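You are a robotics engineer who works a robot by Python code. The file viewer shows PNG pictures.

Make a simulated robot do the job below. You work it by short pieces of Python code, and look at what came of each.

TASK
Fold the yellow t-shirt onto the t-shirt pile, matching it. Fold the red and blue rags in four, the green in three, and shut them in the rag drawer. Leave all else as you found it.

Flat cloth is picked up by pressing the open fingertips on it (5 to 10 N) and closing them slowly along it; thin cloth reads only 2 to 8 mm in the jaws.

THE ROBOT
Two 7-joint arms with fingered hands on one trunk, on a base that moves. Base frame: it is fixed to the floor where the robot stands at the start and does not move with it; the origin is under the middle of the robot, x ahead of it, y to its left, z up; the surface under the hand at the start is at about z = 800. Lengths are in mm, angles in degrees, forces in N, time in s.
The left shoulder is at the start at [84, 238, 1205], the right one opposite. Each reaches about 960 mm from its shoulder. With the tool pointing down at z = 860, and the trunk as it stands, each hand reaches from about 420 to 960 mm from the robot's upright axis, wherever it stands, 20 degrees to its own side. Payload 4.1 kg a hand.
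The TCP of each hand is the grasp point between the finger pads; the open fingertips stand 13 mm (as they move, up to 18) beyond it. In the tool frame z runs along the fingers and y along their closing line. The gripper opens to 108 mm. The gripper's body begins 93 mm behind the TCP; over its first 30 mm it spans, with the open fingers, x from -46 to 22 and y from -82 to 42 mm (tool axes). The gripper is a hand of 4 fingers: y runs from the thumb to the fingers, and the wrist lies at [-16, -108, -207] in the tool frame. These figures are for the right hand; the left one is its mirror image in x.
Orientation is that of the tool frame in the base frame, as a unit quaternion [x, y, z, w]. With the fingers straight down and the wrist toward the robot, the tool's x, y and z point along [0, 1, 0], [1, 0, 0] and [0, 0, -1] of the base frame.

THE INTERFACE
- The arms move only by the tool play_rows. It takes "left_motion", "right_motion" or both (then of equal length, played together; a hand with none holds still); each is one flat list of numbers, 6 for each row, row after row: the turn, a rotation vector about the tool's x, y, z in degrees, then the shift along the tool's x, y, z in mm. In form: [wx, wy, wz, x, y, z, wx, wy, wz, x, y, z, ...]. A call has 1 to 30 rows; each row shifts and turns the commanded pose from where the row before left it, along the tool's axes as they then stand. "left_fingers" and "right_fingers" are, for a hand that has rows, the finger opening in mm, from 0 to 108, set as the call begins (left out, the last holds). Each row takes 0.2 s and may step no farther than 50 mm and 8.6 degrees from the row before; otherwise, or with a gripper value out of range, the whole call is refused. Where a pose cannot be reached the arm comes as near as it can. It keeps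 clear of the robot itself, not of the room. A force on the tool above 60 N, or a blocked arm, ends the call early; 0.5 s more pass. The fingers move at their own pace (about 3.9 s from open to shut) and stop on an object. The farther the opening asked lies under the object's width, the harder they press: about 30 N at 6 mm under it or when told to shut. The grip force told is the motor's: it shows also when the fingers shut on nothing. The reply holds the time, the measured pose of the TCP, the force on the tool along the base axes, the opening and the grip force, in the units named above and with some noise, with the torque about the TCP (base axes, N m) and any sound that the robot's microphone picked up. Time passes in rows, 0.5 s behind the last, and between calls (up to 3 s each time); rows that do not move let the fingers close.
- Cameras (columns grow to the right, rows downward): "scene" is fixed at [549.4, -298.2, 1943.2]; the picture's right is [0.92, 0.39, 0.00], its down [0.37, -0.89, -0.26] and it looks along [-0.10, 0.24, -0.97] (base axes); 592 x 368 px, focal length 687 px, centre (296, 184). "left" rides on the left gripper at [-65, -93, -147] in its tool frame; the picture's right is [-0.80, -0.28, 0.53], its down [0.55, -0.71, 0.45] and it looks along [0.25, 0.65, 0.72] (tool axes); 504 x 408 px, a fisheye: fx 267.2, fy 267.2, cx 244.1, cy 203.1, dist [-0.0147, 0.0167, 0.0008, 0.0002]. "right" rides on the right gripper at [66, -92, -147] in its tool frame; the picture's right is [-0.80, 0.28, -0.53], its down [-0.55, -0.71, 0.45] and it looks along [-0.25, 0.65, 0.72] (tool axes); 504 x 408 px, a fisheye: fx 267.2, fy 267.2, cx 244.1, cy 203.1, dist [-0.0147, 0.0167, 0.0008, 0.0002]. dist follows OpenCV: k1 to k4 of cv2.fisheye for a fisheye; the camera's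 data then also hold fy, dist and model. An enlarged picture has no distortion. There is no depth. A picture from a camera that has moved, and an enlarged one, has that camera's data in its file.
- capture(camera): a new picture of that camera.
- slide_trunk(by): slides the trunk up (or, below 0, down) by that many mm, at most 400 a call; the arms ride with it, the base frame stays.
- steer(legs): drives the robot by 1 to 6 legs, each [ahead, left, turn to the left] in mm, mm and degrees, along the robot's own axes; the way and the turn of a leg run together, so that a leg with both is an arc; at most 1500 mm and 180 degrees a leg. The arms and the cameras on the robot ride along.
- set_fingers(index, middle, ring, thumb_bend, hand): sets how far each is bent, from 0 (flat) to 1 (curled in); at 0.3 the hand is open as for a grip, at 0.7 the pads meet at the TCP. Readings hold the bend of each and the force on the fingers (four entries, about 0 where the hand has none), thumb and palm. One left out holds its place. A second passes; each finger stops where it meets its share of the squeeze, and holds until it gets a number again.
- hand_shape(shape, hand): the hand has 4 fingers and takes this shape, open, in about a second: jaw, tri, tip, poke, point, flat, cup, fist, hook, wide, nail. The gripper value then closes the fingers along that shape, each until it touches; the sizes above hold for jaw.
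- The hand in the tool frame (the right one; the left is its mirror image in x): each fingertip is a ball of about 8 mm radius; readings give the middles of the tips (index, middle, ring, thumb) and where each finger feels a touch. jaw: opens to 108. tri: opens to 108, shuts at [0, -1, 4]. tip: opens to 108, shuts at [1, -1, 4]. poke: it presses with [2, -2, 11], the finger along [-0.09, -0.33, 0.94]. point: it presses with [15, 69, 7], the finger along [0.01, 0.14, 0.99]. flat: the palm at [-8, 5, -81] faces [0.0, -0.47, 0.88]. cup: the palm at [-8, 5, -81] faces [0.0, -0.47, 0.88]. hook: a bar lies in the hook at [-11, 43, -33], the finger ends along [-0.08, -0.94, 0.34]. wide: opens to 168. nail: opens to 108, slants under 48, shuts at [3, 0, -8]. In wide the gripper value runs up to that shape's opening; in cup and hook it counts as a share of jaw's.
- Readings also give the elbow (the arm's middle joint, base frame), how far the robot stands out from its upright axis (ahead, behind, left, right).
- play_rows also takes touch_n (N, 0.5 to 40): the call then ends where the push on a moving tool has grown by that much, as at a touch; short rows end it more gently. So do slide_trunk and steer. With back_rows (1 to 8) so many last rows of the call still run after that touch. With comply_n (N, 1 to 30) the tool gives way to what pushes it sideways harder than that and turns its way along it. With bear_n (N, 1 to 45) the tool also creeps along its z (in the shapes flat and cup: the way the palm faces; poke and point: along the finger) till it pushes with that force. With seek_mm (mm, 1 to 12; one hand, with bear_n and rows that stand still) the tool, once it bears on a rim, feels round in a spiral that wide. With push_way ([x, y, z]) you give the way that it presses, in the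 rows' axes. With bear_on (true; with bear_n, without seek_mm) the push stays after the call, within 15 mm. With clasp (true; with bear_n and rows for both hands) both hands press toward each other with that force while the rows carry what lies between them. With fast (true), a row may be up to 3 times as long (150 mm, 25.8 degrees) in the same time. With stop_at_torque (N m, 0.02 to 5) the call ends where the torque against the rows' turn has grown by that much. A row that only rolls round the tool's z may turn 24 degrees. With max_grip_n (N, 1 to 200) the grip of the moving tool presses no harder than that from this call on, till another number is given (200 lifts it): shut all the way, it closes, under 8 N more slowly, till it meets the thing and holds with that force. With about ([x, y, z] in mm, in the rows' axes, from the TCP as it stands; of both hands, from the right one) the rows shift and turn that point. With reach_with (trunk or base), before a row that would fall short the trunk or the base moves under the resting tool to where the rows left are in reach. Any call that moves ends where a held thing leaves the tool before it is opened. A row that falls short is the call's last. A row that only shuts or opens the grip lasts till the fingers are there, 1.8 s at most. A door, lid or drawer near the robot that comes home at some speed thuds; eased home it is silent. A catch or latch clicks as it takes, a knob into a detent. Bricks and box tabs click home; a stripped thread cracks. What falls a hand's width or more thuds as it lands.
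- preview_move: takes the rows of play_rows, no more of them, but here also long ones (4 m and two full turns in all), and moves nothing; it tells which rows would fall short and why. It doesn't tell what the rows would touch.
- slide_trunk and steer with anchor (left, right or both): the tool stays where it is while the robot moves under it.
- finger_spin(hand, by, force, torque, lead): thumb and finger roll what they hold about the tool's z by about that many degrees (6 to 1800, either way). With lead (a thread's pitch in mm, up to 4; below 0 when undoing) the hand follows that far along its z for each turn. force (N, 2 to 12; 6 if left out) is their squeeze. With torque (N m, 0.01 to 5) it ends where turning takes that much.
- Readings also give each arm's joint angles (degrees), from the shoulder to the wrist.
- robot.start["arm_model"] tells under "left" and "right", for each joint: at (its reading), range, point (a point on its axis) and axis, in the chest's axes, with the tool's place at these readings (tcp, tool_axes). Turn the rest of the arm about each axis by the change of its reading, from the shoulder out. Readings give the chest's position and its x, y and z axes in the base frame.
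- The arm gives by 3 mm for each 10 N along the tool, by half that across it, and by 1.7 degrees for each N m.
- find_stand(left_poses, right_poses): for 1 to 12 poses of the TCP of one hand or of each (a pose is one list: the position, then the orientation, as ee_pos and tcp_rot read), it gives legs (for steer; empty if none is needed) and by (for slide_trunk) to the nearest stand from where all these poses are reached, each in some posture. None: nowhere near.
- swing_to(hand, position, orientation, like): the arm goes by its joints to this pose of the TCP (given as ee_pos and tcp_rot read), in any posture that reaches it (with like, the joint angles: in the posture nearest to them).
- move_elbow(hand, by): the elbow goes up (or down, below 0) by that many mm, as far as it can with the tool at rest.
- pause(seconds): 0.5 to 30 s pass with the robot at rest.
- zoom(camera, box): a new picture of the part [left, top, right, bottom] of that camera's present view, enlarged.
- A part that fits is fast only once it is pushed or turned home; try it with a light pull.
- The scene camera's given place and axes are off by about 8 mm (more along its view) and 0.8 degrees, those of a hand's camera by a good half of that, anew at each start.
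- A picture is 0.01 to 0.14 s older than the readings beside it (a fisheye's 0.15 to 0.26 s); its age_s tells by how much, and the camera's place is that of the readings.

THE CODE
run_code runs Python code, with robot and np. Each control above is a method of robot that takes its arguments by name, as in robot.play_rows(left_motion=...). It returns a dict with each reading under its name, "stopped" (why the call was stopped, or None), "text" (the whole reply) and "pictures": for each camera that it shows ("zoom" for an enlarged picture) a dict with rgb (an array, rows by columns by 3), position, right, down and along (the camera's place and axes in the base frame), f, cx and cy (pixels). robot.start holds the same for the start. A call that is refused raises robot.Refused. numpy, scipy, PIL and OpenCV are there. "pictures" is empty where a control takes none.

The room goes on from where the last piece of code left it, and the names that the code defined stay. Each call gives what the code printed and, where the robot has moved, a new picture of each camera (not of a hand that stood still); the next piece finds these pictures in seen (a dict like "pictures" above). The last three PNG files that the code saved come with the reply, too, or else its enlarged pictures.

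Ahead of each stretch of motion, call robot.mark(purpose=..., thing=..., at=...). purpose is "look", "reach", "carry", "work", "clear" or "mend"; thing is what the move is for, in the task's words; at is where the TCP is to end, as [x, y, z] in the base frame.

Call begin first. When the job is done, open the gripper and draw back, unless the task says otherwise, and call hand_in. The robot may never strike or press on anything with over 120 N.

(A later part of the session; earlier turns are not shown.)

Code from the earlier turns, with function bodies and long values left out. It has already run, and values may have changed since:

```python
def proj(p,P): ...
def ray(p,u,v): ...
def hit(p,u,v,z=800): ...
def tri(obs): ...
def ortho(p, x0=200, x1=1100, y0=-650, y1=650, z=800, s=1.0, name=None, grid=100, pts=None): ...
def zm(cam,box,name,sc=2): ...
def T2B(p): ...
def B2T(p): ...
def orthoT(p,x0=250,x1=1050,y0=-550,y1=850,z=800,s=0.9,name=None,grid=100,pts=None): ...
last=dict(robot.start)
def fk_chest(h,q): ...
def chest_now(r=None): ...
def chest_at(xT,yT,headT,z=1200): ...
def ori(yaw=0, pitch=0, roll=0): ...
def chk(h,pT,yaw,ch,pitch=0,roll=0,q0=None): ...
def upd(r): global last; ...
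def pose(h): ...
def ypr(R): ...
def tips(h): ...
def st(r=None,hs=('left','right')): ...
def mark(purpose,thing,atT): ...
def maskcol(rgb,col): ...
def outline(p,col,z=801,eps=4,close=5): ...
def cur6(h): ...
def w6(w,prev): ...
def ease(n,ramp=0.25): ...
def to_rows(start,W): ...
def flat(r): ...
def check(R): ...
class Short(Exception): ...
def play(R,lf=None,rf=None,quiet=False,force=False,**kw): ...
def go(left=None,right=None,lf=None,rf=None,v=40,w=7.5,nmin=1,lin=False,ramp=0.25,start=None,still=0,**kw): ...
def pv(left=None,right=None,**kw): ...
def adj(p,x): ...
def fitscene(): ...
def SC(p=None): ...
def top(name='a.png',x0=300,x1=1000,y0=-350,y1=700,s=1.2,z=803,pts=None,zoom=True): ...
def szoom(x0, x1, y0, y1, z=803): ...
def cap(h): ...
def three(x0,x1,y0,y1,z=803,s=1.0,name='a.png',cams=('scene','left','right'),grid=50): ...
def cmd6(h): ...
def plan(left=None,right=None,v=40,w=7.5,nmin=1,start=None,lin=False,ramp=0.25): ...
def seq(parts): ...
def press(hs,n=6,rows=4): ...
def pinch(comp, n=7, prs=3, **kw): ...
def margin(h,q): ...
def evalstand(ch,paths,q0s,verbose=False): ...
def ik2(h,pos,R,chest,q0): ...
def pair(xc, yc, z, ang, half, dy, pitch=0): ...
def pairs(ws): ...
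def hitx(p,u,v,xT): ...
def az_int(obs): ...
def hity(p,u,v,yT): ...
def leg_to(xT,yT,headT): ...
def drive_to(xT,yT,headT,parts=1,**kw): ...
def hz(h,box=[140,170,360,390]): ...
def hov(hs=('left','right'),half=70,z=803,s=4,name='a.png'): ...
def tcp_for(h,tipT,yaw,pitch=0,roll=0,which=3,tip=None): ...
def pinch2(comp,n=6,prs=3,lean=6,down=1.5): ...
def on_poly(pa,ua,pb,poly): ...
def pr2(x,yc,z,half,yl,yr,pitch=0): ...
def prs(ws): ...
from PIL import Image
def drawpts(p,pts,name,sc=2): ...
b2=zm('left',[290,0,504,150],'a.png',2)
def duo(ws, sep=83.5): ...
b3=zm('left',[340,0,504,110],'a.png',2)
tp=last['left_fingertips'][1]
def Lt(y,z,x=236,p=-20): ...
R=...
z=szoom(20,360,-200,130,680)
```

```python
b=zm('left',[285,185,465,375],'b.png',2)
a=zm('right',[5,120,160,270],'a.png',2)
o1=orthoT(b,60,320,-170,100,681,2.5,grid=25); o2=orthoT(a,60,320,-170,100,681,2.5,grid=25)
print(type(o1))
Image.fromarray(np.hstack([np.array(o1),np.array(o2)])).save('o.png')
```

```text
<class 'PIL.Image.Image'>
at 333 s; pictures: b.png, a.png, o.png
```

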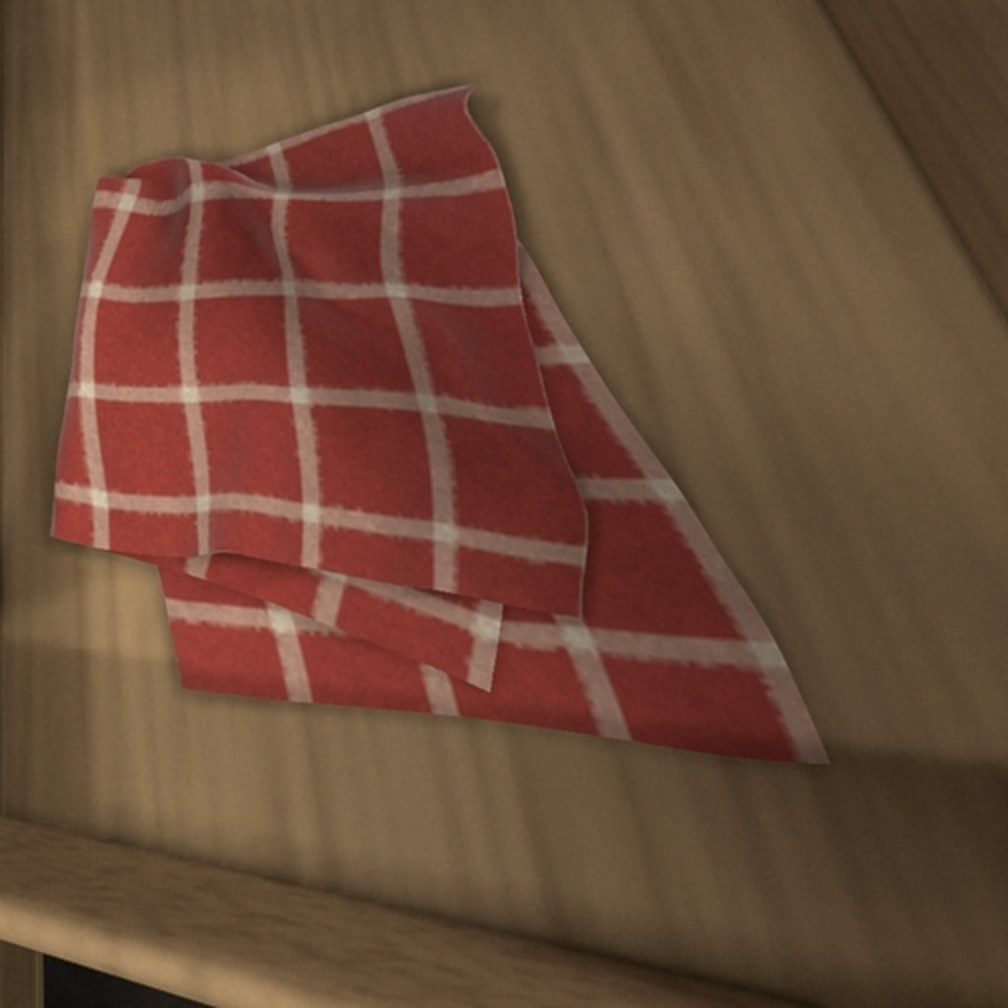

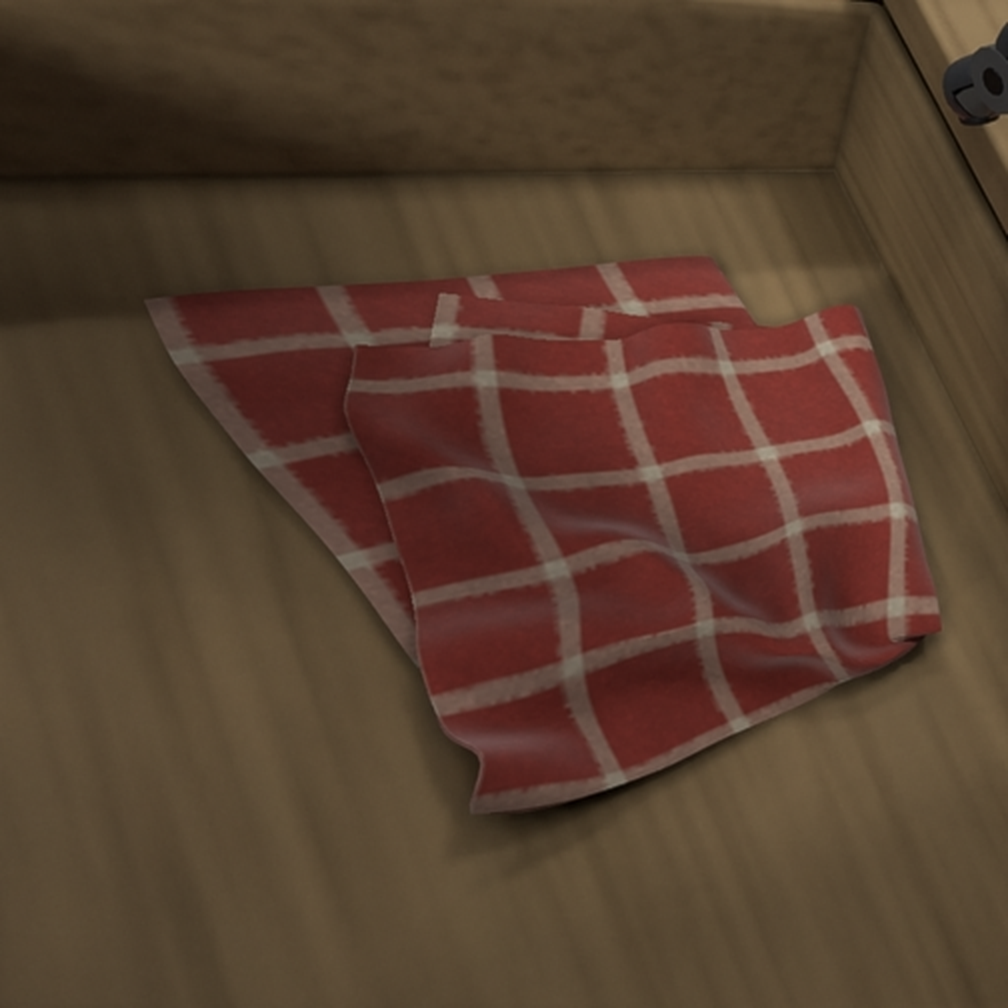

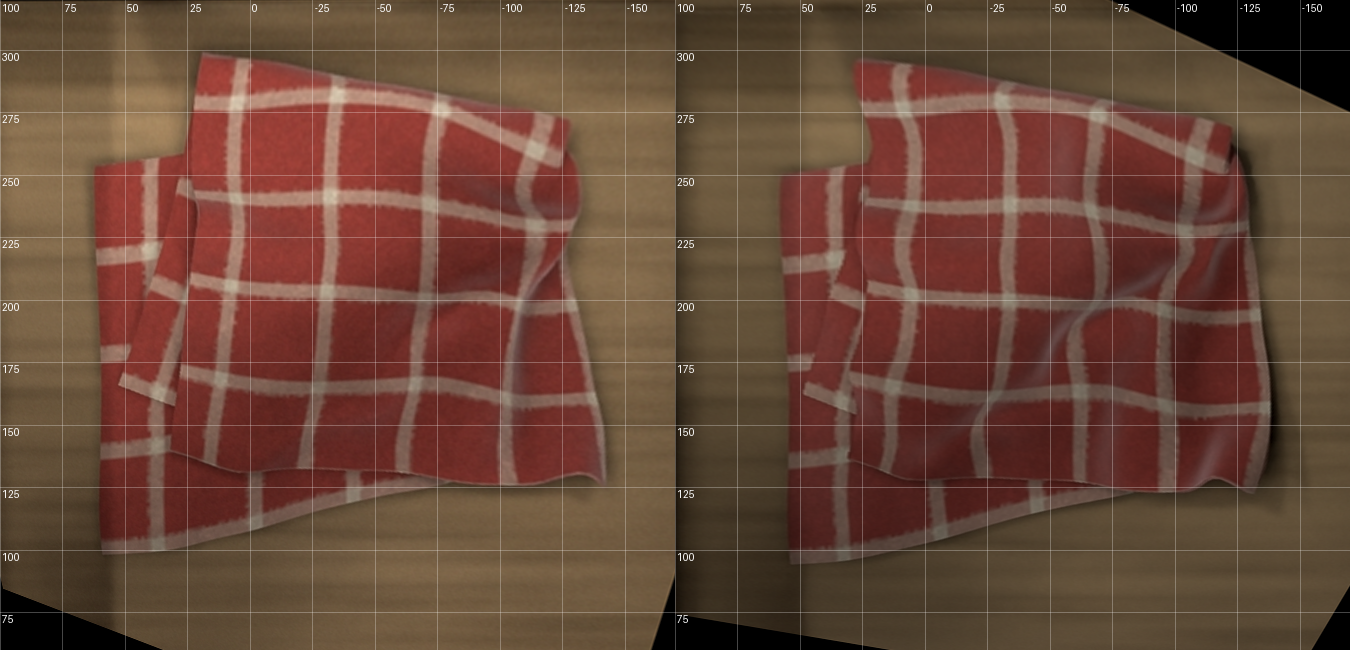

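```python
for k in last:
    if 'allow' in k: print(k,last[k])
ch=chest_now()
qn=[50,35,-95,110,10,-60,80]
for p,yw in [([130,30,900],0),([124,48,690],0),([124,48,690],20),([124,48,690],-20),([300,0,1100],10),([430,-60,1260],20)]:
    q1=chk('right',p,yw,ch,q0=qn); q2=chk('right',p,yw,ch,q0=last['right_joint angles'])
```

```text
left joints allow a turn about the tool's z of [210.0, -70.0]
right joints allow a turn about the tool's z of [40.0, -350.0]
right [130, 30, 900] 0 err 0 0 [  -0.   -0.  -54.  142.  -33. -114.   33.] elbow [-142. -116.  845.] wrist [  22.   14. 1107.]
right [130, 30, 900] 0 err 29 20 [ -11.   -9.   -0.  144. -164.  101.  172.] elbow [-196.  -85.  850.] wrist [  54.  -76. 1075.]
right [124, 48, 690] 0 err 0 0 [ 26.  31. -96. 119. -14. -92. 102.] elbow [  15. -304.  922.] wrist [ 16.  32. 897.]
right [124, 48, 690] 0 err 11 12 [ -42.  -23.   -6.  117. -164.   42.  141.] elbow [-342.   27.  932.] wrist [-14. -14. 871.]
right [124, 48, 690] 20 err 0 0 [  31.   37. -100.  120.  -14.  -76.   92.] elbow [  40. -335.  957.] wrist [ 28.  -4. 897.]
right [124, 48, 690] 20 err 5 6 [ -36.  -23.   -3.  118. -164.   56.  128.] elbow [-315.   20.  915.] wrist [ 17. -26. 885.]
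right [124, 48, 690] -20 err 0 0 [  12.   22.  -81.  113.  -21. -102.  101.] elbow [ -69. -254.  870.] wrist [ 17.  70. 897.]
right [124, 48, 690] -20 err 19 20 [ -46.  -23.   -7.  115. -164.   30.  155.] elbow [-361.   33.  947.] wrist [-39.  -3. 855.]
right [300, 0, 1100] 10 err 0 0 [ 80.  59. -68. 142.  58. -88.  90.] elbow [ 164. -375. 1276.] wrist [ 196.  -35. 1307.]
right [300, 0, 1100] 10 err 28 20 [  33.   -2.   13.  135. -164.  115.  172.] elbow [  77. -112.  921.] wrist [ 170.  -85. 1243.]
right [430, -60, 1260] 20 err 0 0 [ 89.  61. -54. 110.  80. -83.  49.] elbow [ 155. -373. 1332.] wrist [ 334. -112. 1467.]
right [430, -60, 1260] 20 err 25 12 [  67.   24.   11.   91. -144.  115.  172.] elbow [ 224. -222. 1143.] wrist [ 340. -138. 1445.]
at 333 s; pictures: none, as the robot has not moved
```

```python
mark('mend','red rag',[115,18,715])
r=upd(robot.hand_shape(shape='tip',hand='left')); print(last['left_fingertips'],last['left_bend'],last['left_finger_gap'])
r=go(left=[[190,0,850,-72,0,0],[125,16,785,-78,0,0],[116,18,715,-79,0,0]],lf=50,v=24)
print(last['left_fingertips'],last['left_bend'],last['left_finger_gap']); print(tips('left').round())
b=zm('left',[140,170,380,400],'b.png',2)
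T=tips('left'); orthoT(b,60,220,-70,100,678,4,name='o.png',grid=25,pts=[[t[0],t[1],678] for t in T])
```

```text
[[-0.5, 60.7, 3.5], [9.9, -4.7, -45.9], [27.2, -7.9, -53.4], [7.2, -61.1, 2.0]] [0.3, 0.91, 0.92, 0.31] 102.4
left T [116.6  18.2 714.6] ypr [-78.6  -0.    0.2] F [-0.3  1.1  2.1] gap 49.6 grip 0.1 ff [0.0, 0.1, 0.0, 0.0, 0.0, 0.1] elb [ 18. 456. 905.] q [ 24.  25. -77. 118.  22. -60.  11.]
t 337.0 robot T [-228.  100.] -0.2 chest z 1228.1
[[-0.2, 32.0, 4.3], [9.7, -4.1, -50.8], [26.2, -8.4, -59.8], [3.5, -33.4, 3.2]] [0.51, 0.93, 0.95, 0.52] 49.6
[[123. -13. 710.]
 [125.  24. 765.]
 [140.  32. 775.]
 [113.  52. 711.]]
at 337 s; pictures: scene, left, b.png, o.png
```

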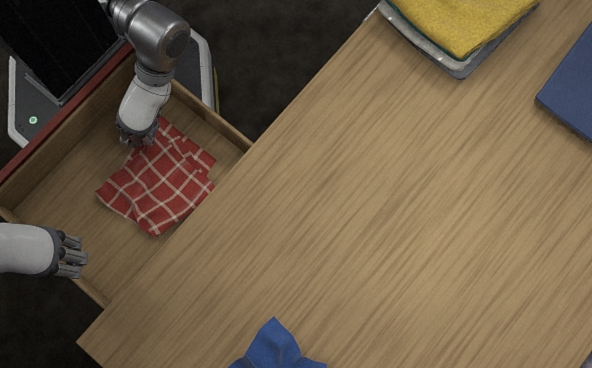

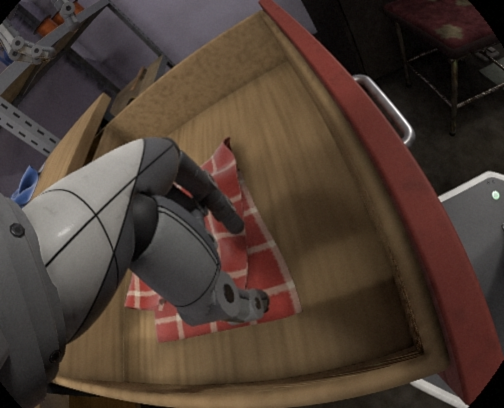

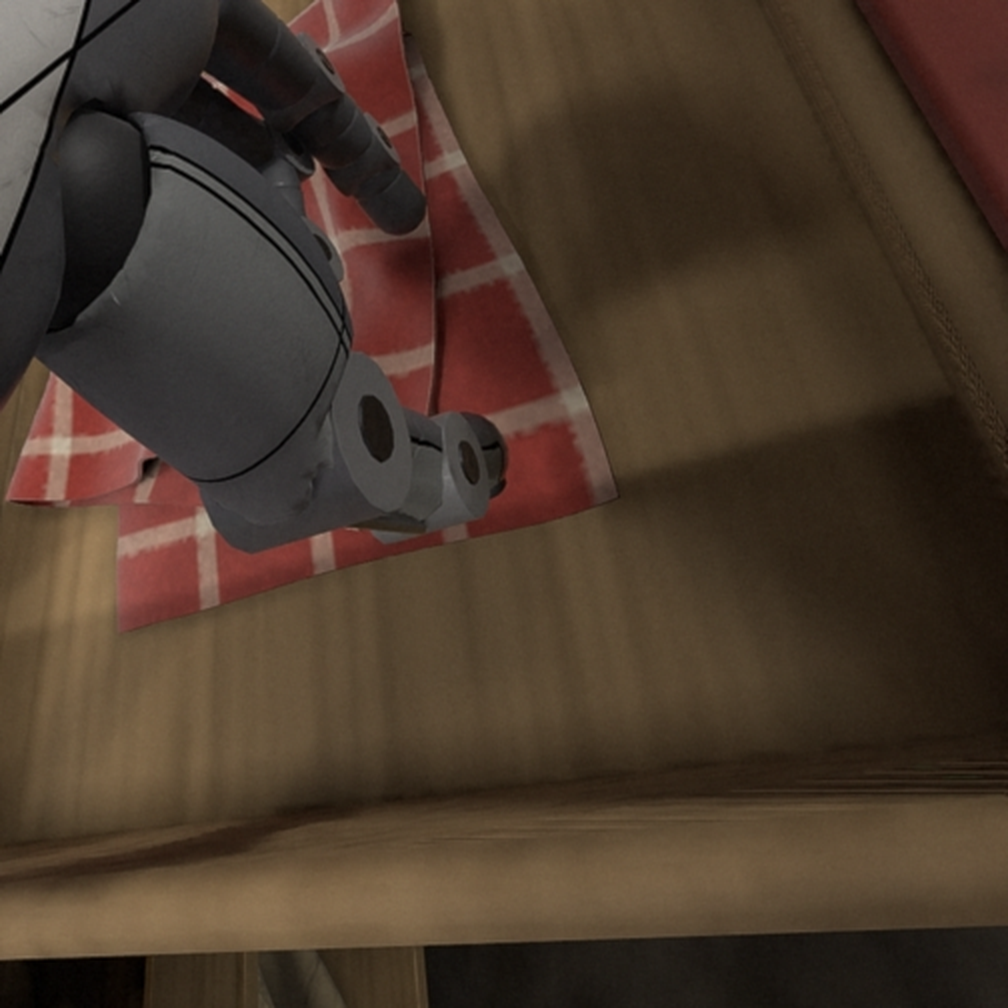

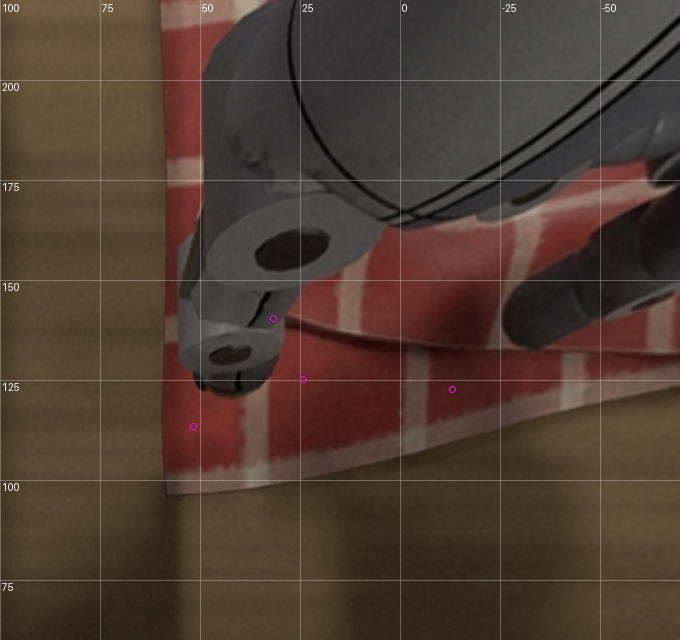

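```python
mark('mend','red rag',[112.5,15,689])
r=go(left=[[112.5,15,693,-79,0.7,0]],v=12,quiet=True)
r=pinch({'left':0},n=7.5,prs=4)
l=cur6('left')
r=go(left=[[l[0],l[1],735,-79,0,0]],v=12)
b=zm('left',[140,170,380,400],'b.png',2)
```

```text
left T [111.8  14.1 691.6] ypr [-79.1   0.8   0. ] F [ 0.  -0.1  7.7] gap 2.4 grip 30.5 ff [0.0, 0.0, 0.0, 0.0, 0.0, 0.1] elb [  9. 453. 900.] q [ 23.  24. -78. 114.  21. -56.  10.]
t 344.8 robot T [-228.  100.] -0.2 chest z 1228.1
left tips [[114.0, 0.0, 687.0], [119.0, 19.0, 756.0], [137.0, 24.0, 763.0], [109.0, 17.0, 688.0]]
left T [112.1  15.5 735.1] ypr [-79.1  -0.4  -0.3] F [ 2.2  1.3 -0.3] gap 2.4 grip 30.2 ff [0.1, 0.0, 0.0, 0.0, 0.0, 0.1] elb [ 27. 453. 908.] q [ 26.  24. -77. 121.  23. -63.  12.]
t 346.2 robot T [-228.  100.] -0.2 chest z 1228.1
at 346 s; pictures: scene, left, b.png
```

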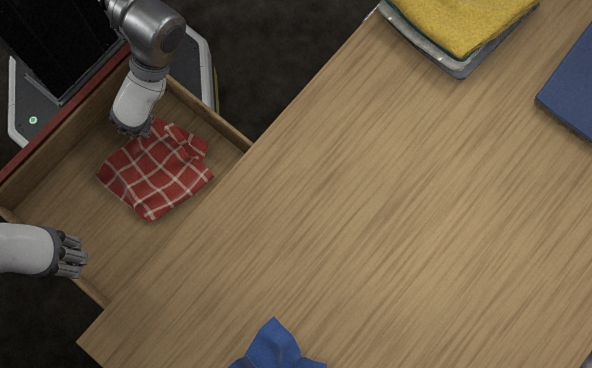

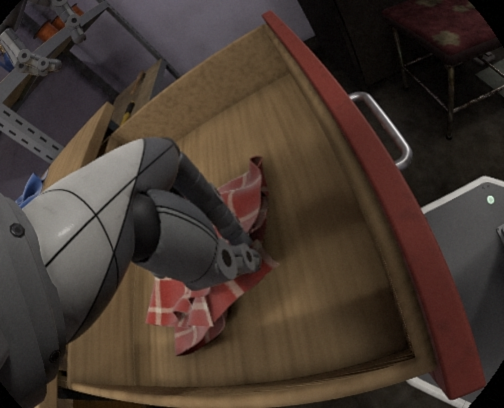

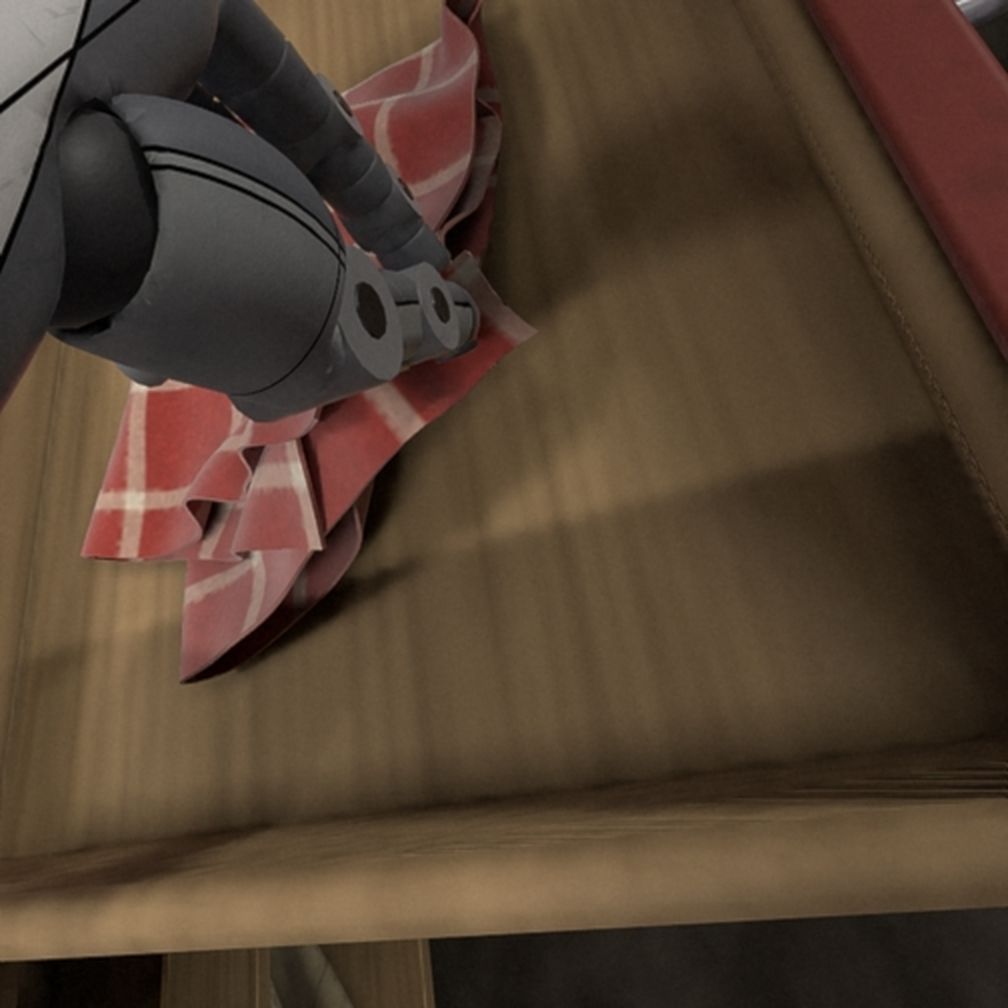

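```python
mark('mend','red rag',[470,190,1290])
r=go(left=[[140,10,900,-79,0,0],[215,40,1120,-79,0,0],[300,110,1270,-75,0,0],[470,190,1290,-70,0,0]],v=42,still=3)
```

```text
left T [ 468.2  191.2 1291.1] ypr [-70.    0.2   0.1] F [0.6 1.6 0. ] gap 2.4 grip 29.3 ff [0.0, 0.0, 0.1, 0.0, 0.0, 0.0] elb [ 228.  454. 1278.] q [ 84.  39. -27.  82.  91. -98.  -9.]
t 352.8 robot T [-228.  100.] -0.2 chest z 1226.9
at 353 s; pictures: scene, left
```

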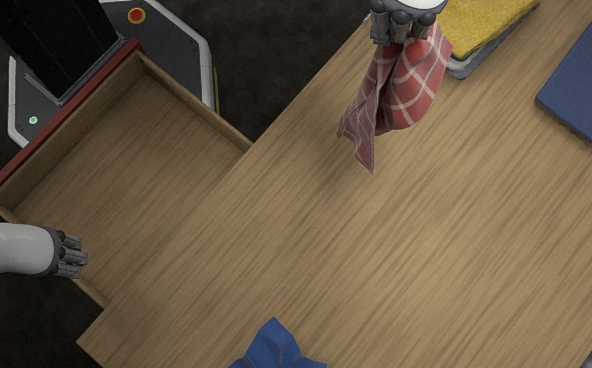

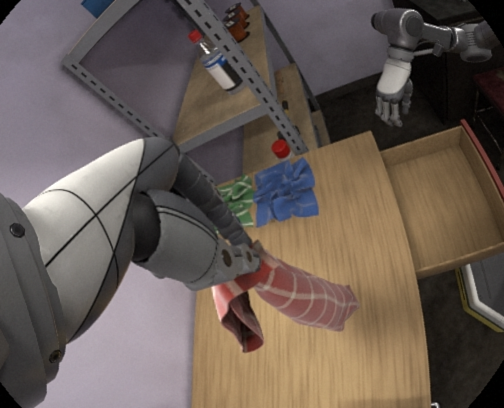

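```python
pr_=cap('right'); Image.fromarray(pr_['rgb']).resize((1008,816)).save('c.png')
s_=SC(zm('scene',[300,0,490,185],'a.png',2))
b=zm('left',[195,215,375,375],'b.png',2)
```

```text
at 356 s; pictures: c.png, a.png, b.png
```

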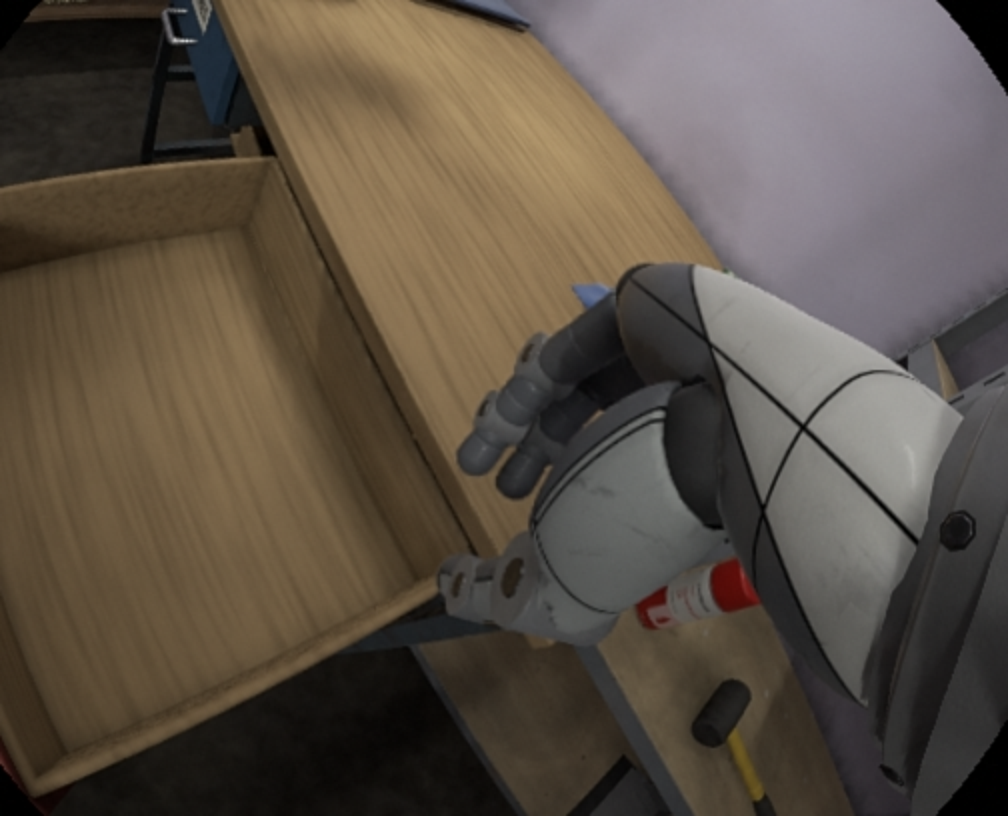

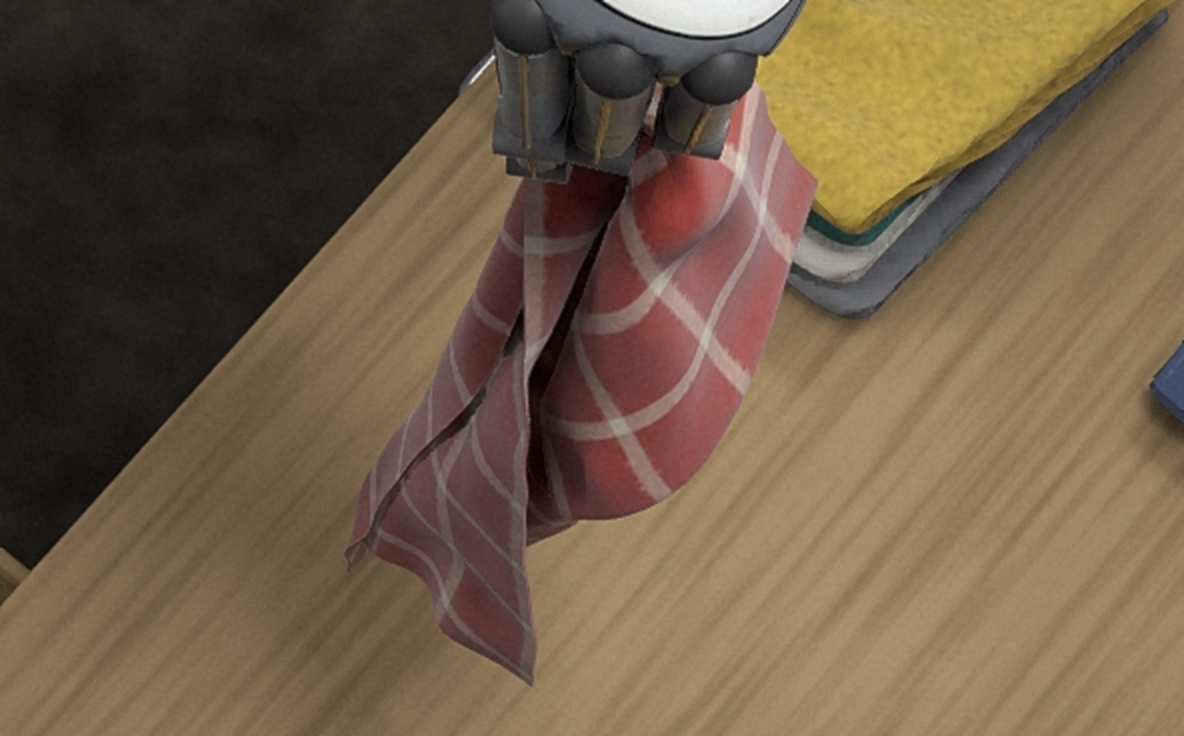

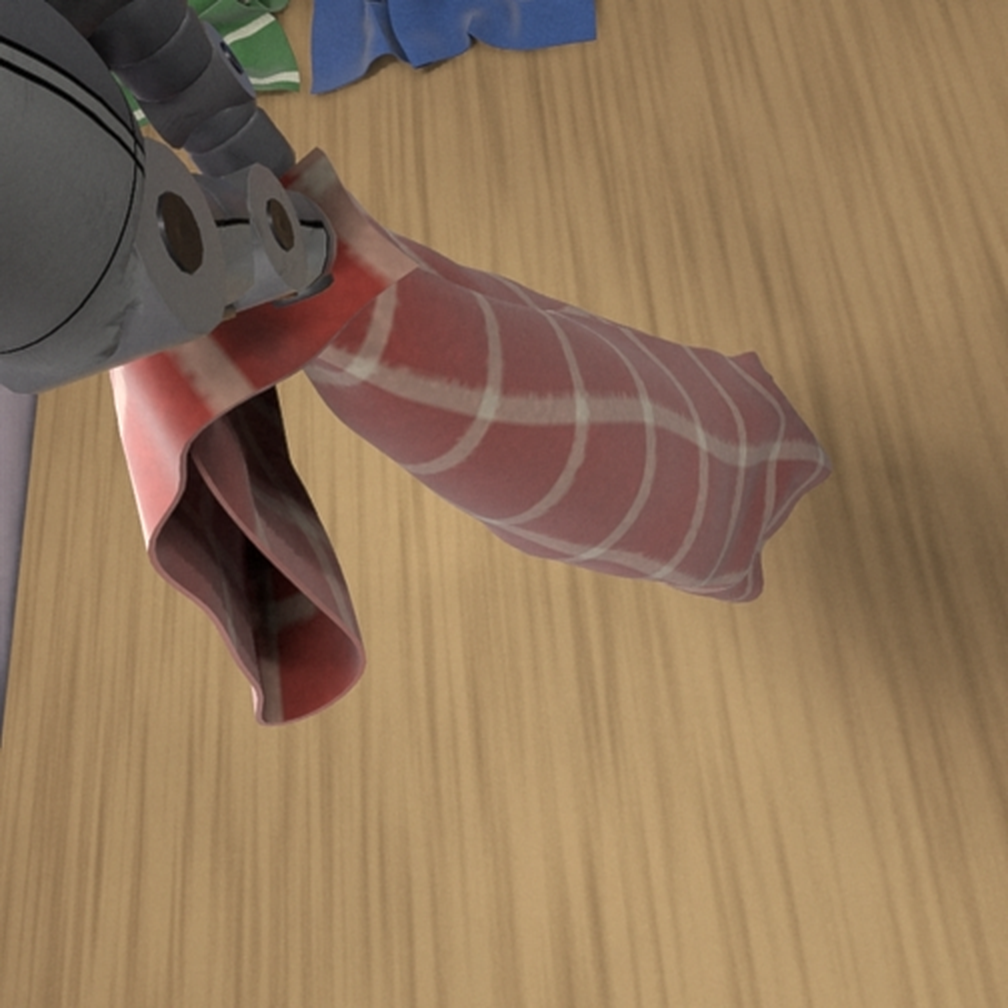

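```python
for su in [(530,685),(350,567),(440,625),(815,180),(580,520)]:
    for lu in [(755,355),(830,465),(755,595),(260,720),(150,550),(365,660)]:
        X,res=tri([(s_,su[0]/2,su[1]/2),(b,lu[0]/2,lu[1]/2)])
        if res[0]<8: print(su,lu,B2T(X).round(),res)
s2=SC(zm('scene',[325,85,405,180],'a.png',2))
b4=zm('left',[290,270,370,345],'b.png',2)
```

```text
(530, 685) (755, 595) [512. 208. 791.] [3.4 3.4]
(350, 567) (755, 355) [452. 147. 988.] [0.3 0.3]
(350, 567) (830, 465) [443. 170. 914.] [4. 4.]
(815, 180) (260, 720) [ 519.  258. 1213.] [2.1 2.1]
(815, 180) (150, 550) [ 522.  235. 1251.] [5.8 5.8]
at 356 s; pictures: a.png, b.png
```

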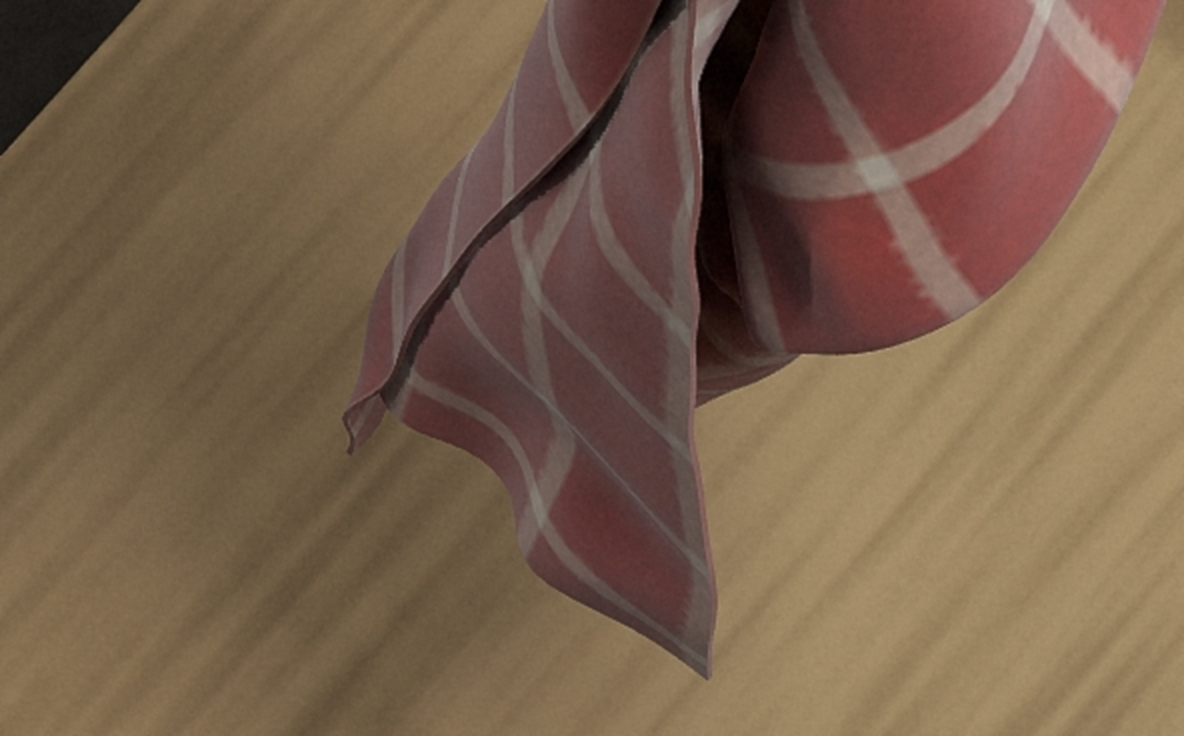

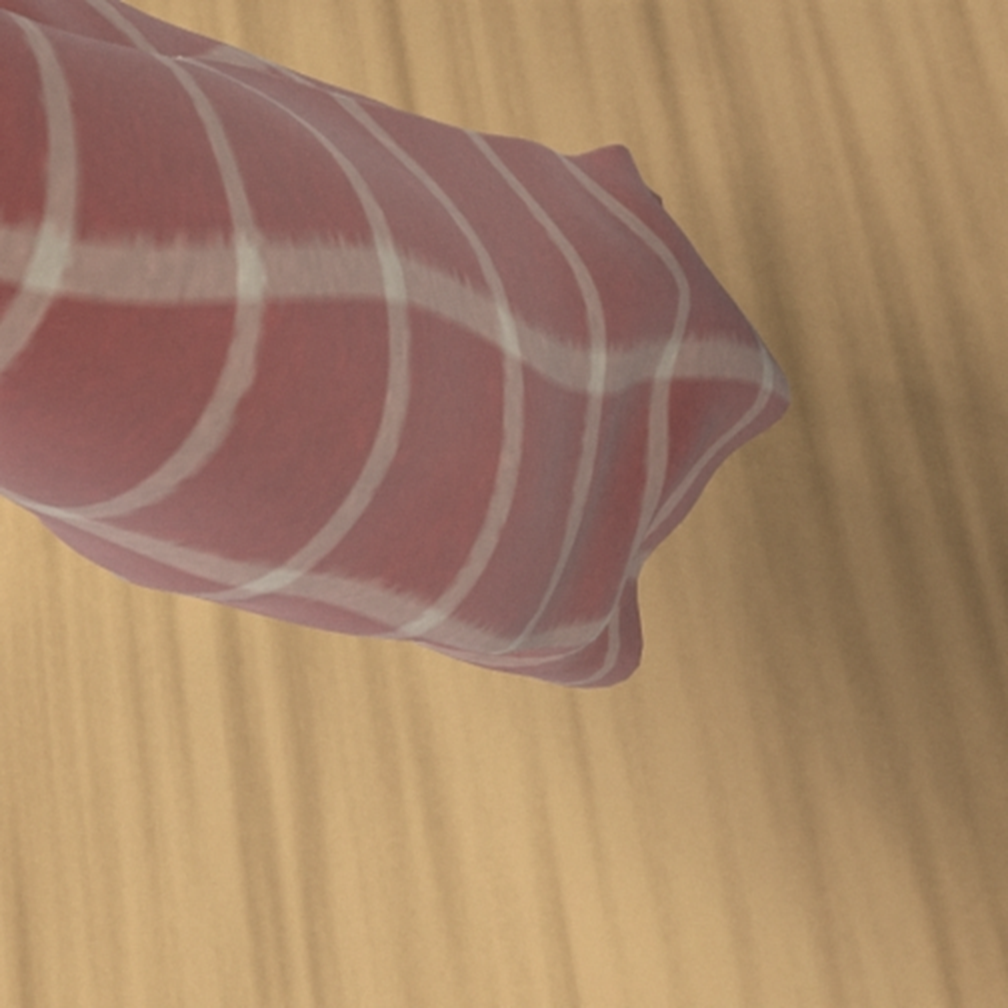

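```python
for z in (950,970,990): print(z,B2T(hit(s2,710/2,678/2,z)).round(),B2T(hit(s2,525/2,560/2,z)).round())
for ro in (60,-60): print(ro,B2T(ori(25,0,ro)[:,2]).round(2),B2T(ori(25,0,ro)[:,1]).round(2),B2T(ori(25,0,ro)[:,0]).round(2))
ch=chest_now()
for yw in (-120,-140,-160):
    chk('left',[400,130,1290],yw,ch,q0=last['left_joint angles'])
for ro in (60,-60):
    for yw in (10,25,40):
        chk('right',[385,40,985],yw,ch,roll=ro,q0=[50,35,-95,110,10,-60,80])
```

```text
950 [529. 164. 950.] [487. 160. 950.]
970 [531. 159. 970.] [489. 155. 970.]
990 [532. 153. 990.] [492. 149. 990.]
60 [-0.37  0.78 -0.5 ] [0.91 0.42 0.  ] [-0.21  0.45  0.87]
-60 [ 0.37 -0.78 -0.5 ] [0.91 0.42 0.  ] [-0.21  0.45 -0.87]
left [400, 130, 1290] -120 err 0 0 [  97.   37.  -44.   68.  124. -103.  -51.] elbow [ 229.  409. 1345.] wrist [ 468.  216. 1497.]
left [400, 130, 1290] -140 err 0 0 [ 103.   32.  -51.   55.  131. -114.  -72.] elbow [ 229.  365. 1371.] wrist [ 493.  187. 1497.]
left [400, 130, 1290] -160 err 4 2 [ 122.   26. -101.   41.  164. -115. -111.] elbow [ 190.  295. 1458.] wrist [ 497.  156. 1498.]
right [385, 40, 985] 10 err 0 0 [ 50.  60. -70. 115.  40. -13. 100.] elbow [  96. -424. 1127.] wrist [ 311. -163. 1075.]
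right [385, 40, 985] 25 err 0 0 [  74.   60. -103.  102.   30.   18.  115.] elbow [ 151. -392. 1227.] wrist [ 366. -175. 1075.]
right [385, 40, 985] 40 err 0 0 [  80.   53. -112.   86.   18.   40.  125.] elbow [ 184. -351. 1239.] wrist [ 423. -173. 1075.]
right [385, 40, 985] 10 err 0 0 [ 108.   14. -121.  107.   62.  -99.   88.] elbow [ 231.  -61. 1337.] wrist [ 249.  190. 1102.]
right [385, 40, 985] 25 err 0 0 [ 104.   21. -120.  116.   44.  -99.   82.] elbow [ 240. -111. 1324.] wrist [ 215.  149. 1102.]
right [385, 40, 985] 40 err 0 0 [  86.   31. -107.  121.   16. -102.   59.] elbow [ 241. -210. 1228.] wrist [ 192.  102. 1103.]
at 356 s; pictures: none, as the robot has not moved
```

```python
from scipy.spatial.transform import Rotation as Rot
def swing(h,p6,like):
    r=upd(robot.swing_to(hand=h,position=[float(v) for v in T2B(p6[:3])],orientation=[float(v) for v in Rot.from_matrix(ori(*p6[3:])).as_quat()],like=[float(v) for v in like])); st(r,[h]); return r
mark('mend','red rag',[425,130,1290])
r=go(left=[[425,130,1290,-125,0,0]],w=6)
q=chk('right',[485,0,1028],40,chest_now(),roll=60,q0=[80,53,-112,86,18,40,125])
mark('mend','red rag',[485,0,1028])
r=swing('right',[485,0,1028,40,0,60],q)
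a=zm('right',[60,60,360,360],'a.png',2)
```

```text
left T [ 424.5  130.4 1290.1] ypr [-1.248e+02 -1.000e-01 -0.000e+00] F [0.2 0.9 0.2] gap 2.4 grip 29.8 ff [0.0, 0.0, 0.1, 0.0, 0.0, 0.0] elb [ 232.  379. 1355.] q [  99.   32.  -44.   58.  123. -109.  -60.]
t 359.4 robot T [-228.  100.] -0.2 chest z 1228.9
right [485, 0, 1028] 40 err 0 0 [  84.   44. -117.   56.   21.   62.  133.] elbow [ 215. -294. 1238.] wrist [ 522. -213. 1117.]
right T [ 4.8480e+02 -5.0000e-01  1.0279e+03] ypr [40.2  0.1 60.2] F [ 1.9 -0.6 -1.8] gap 30.4 grip 0.2 ff [0.1, 0.1, 0.1, 0.0, 0.0, 0.1] elb [ 212. -300. 1242.] q [  84.   45. -116.   58.   20.   61.  133.]
t 364.0 robot T [-228.  100.] -0.2 chest z 1226.1
at 364 s; pictures: scene, right, left, a.png
```

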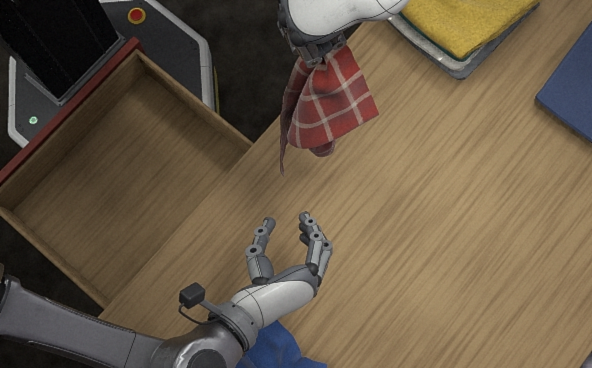

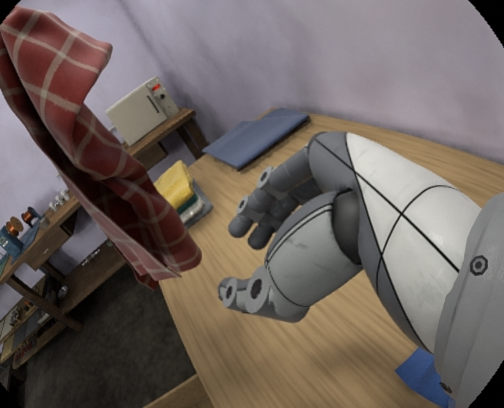

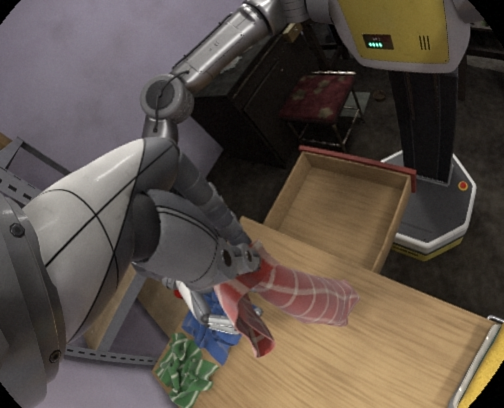

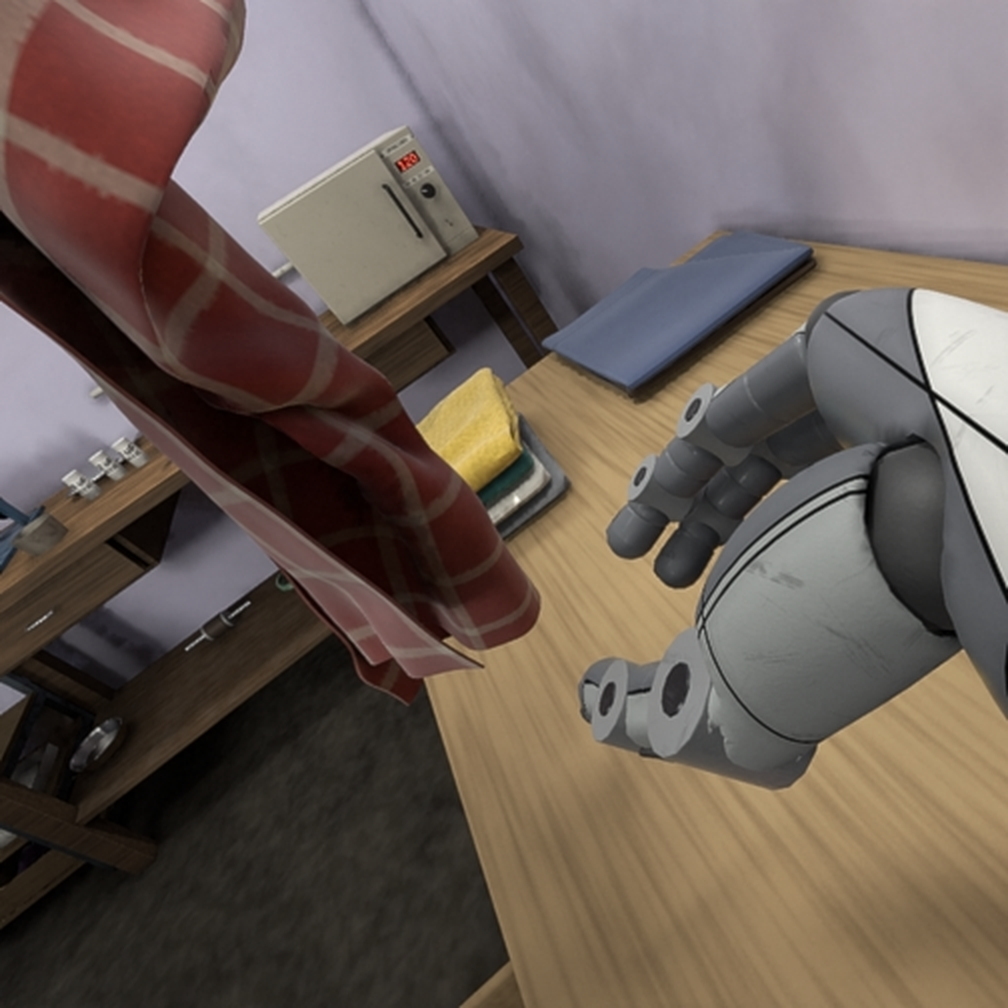

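```python
s2=SC(zm('scene',[245,120,335,250],'b.png',2))
a=zm('right',[90,190,250,330],'a.png',2)
```

```text
at 365 s; pictures: b.png, a.png
```

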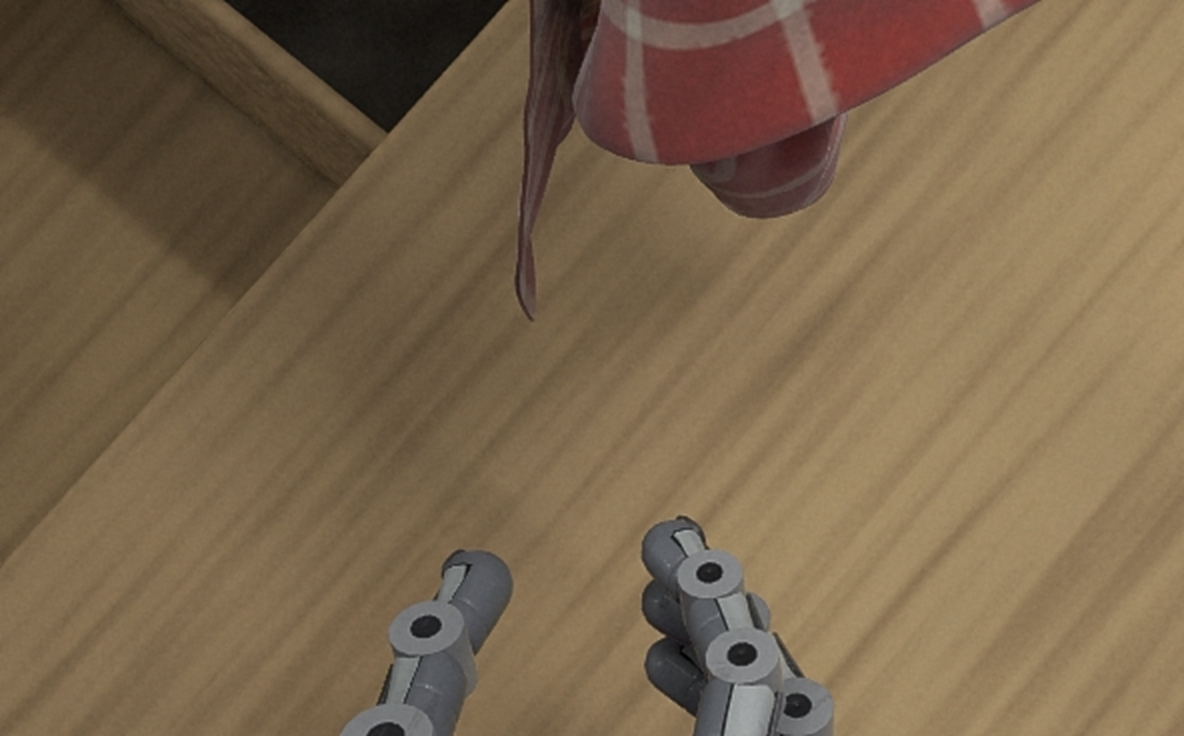

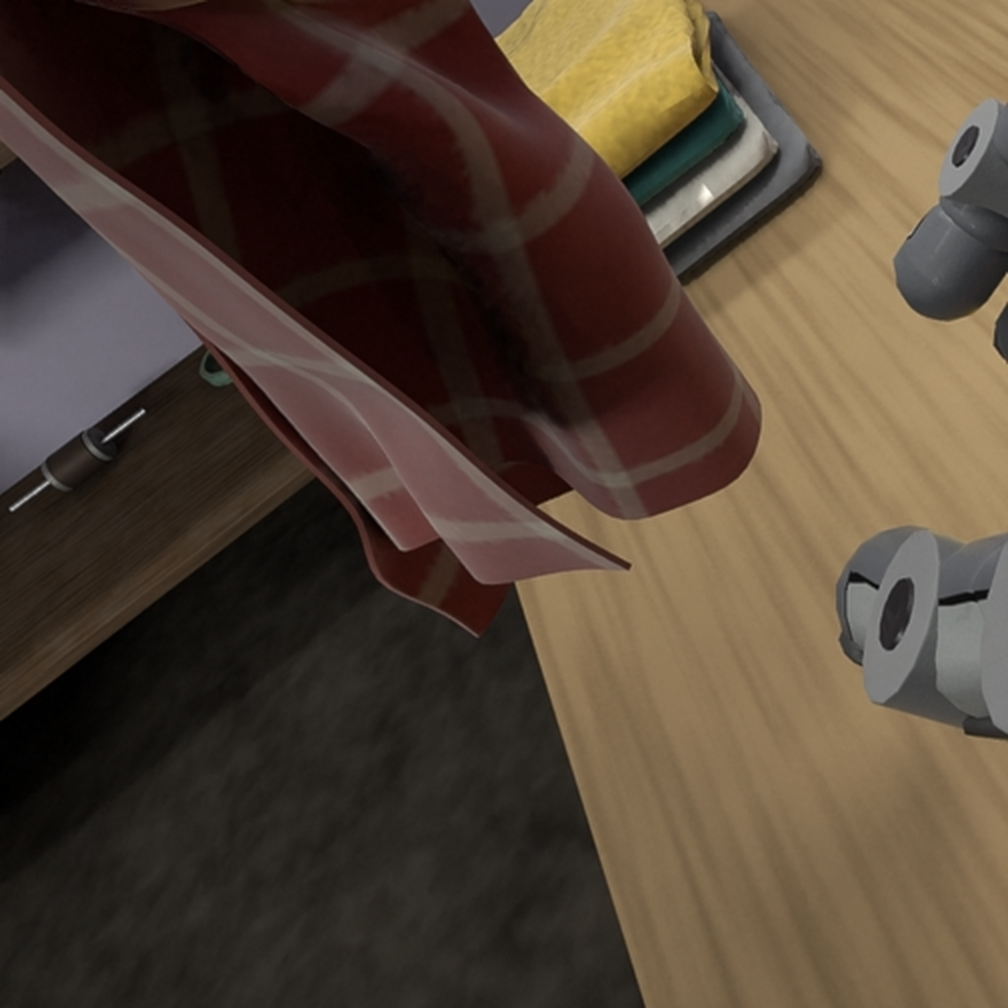

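```python
X,res=tri([(s2,533/2,320/2),(a,630/2,568/2)]); C=B2T(X); print(C.round(1),res)
T=tips('right'); print(T.round(1))
Xi,res=tri([(s2,672/2,548/2),(a,948/2,265/2)]); print('index',B2T(Xi).round(1),res)
Xt,res=tri([(s2,478/2,583/2),(a,890/2,595/2)]); print('thumb',B2T(Xt).round(1),res)
X2,res=tri([(s2,518/2,250/2),(a,430/2,418/2)]); print('edge',B2T(X2).round(1),res)
```

```text
[426.1  54.4 999.5] [0.4 0.4]
[[ 496.6   21.3 1033.6]
 [ 502.9   12.9 1018.3]
 [ 511.8    3.4 1003.5]
 [ 464.7  -14.2 1025.6]]
index [ 495.2   26.3 1030.1] [1. 1.]
thumb [ 462.    -8.3 1021.2] [0.6 0.6]
edge [ 421.6   56.8 1045.7] [0.1 0.1]
at 365 s; pictures: none, as the robot has not moved
```

```python
mark('mend','red rag',[419,58,1021])
r=go(right=[[447,26,1025,40,0,60],[419,58,1021,40,0,60]],rf=38,v=16)
a=zm('right',[120,150,330,340],'a.png',2)
s2=SC(zm('scene',[235,120,335,220],'b.png',2))
```

```text
right T [ 418.9   58.9 1020.8] ypr [39.8  0.1 59.8] F [ 2.7 -2.  -3.4] gap 36.8 grip 0.1 ff [0.1, 0.0, 0.0, 0.0, 0.1, 0.1] elb [ 196. -329. 1258.] q [  84.   51. -112.   81.   18.   42.  130.]
t 366.8 robot T [-228.  100.] -0.2 chest z 1226.1
at 367 s; pictures: scene, right, a.png, b.png
```

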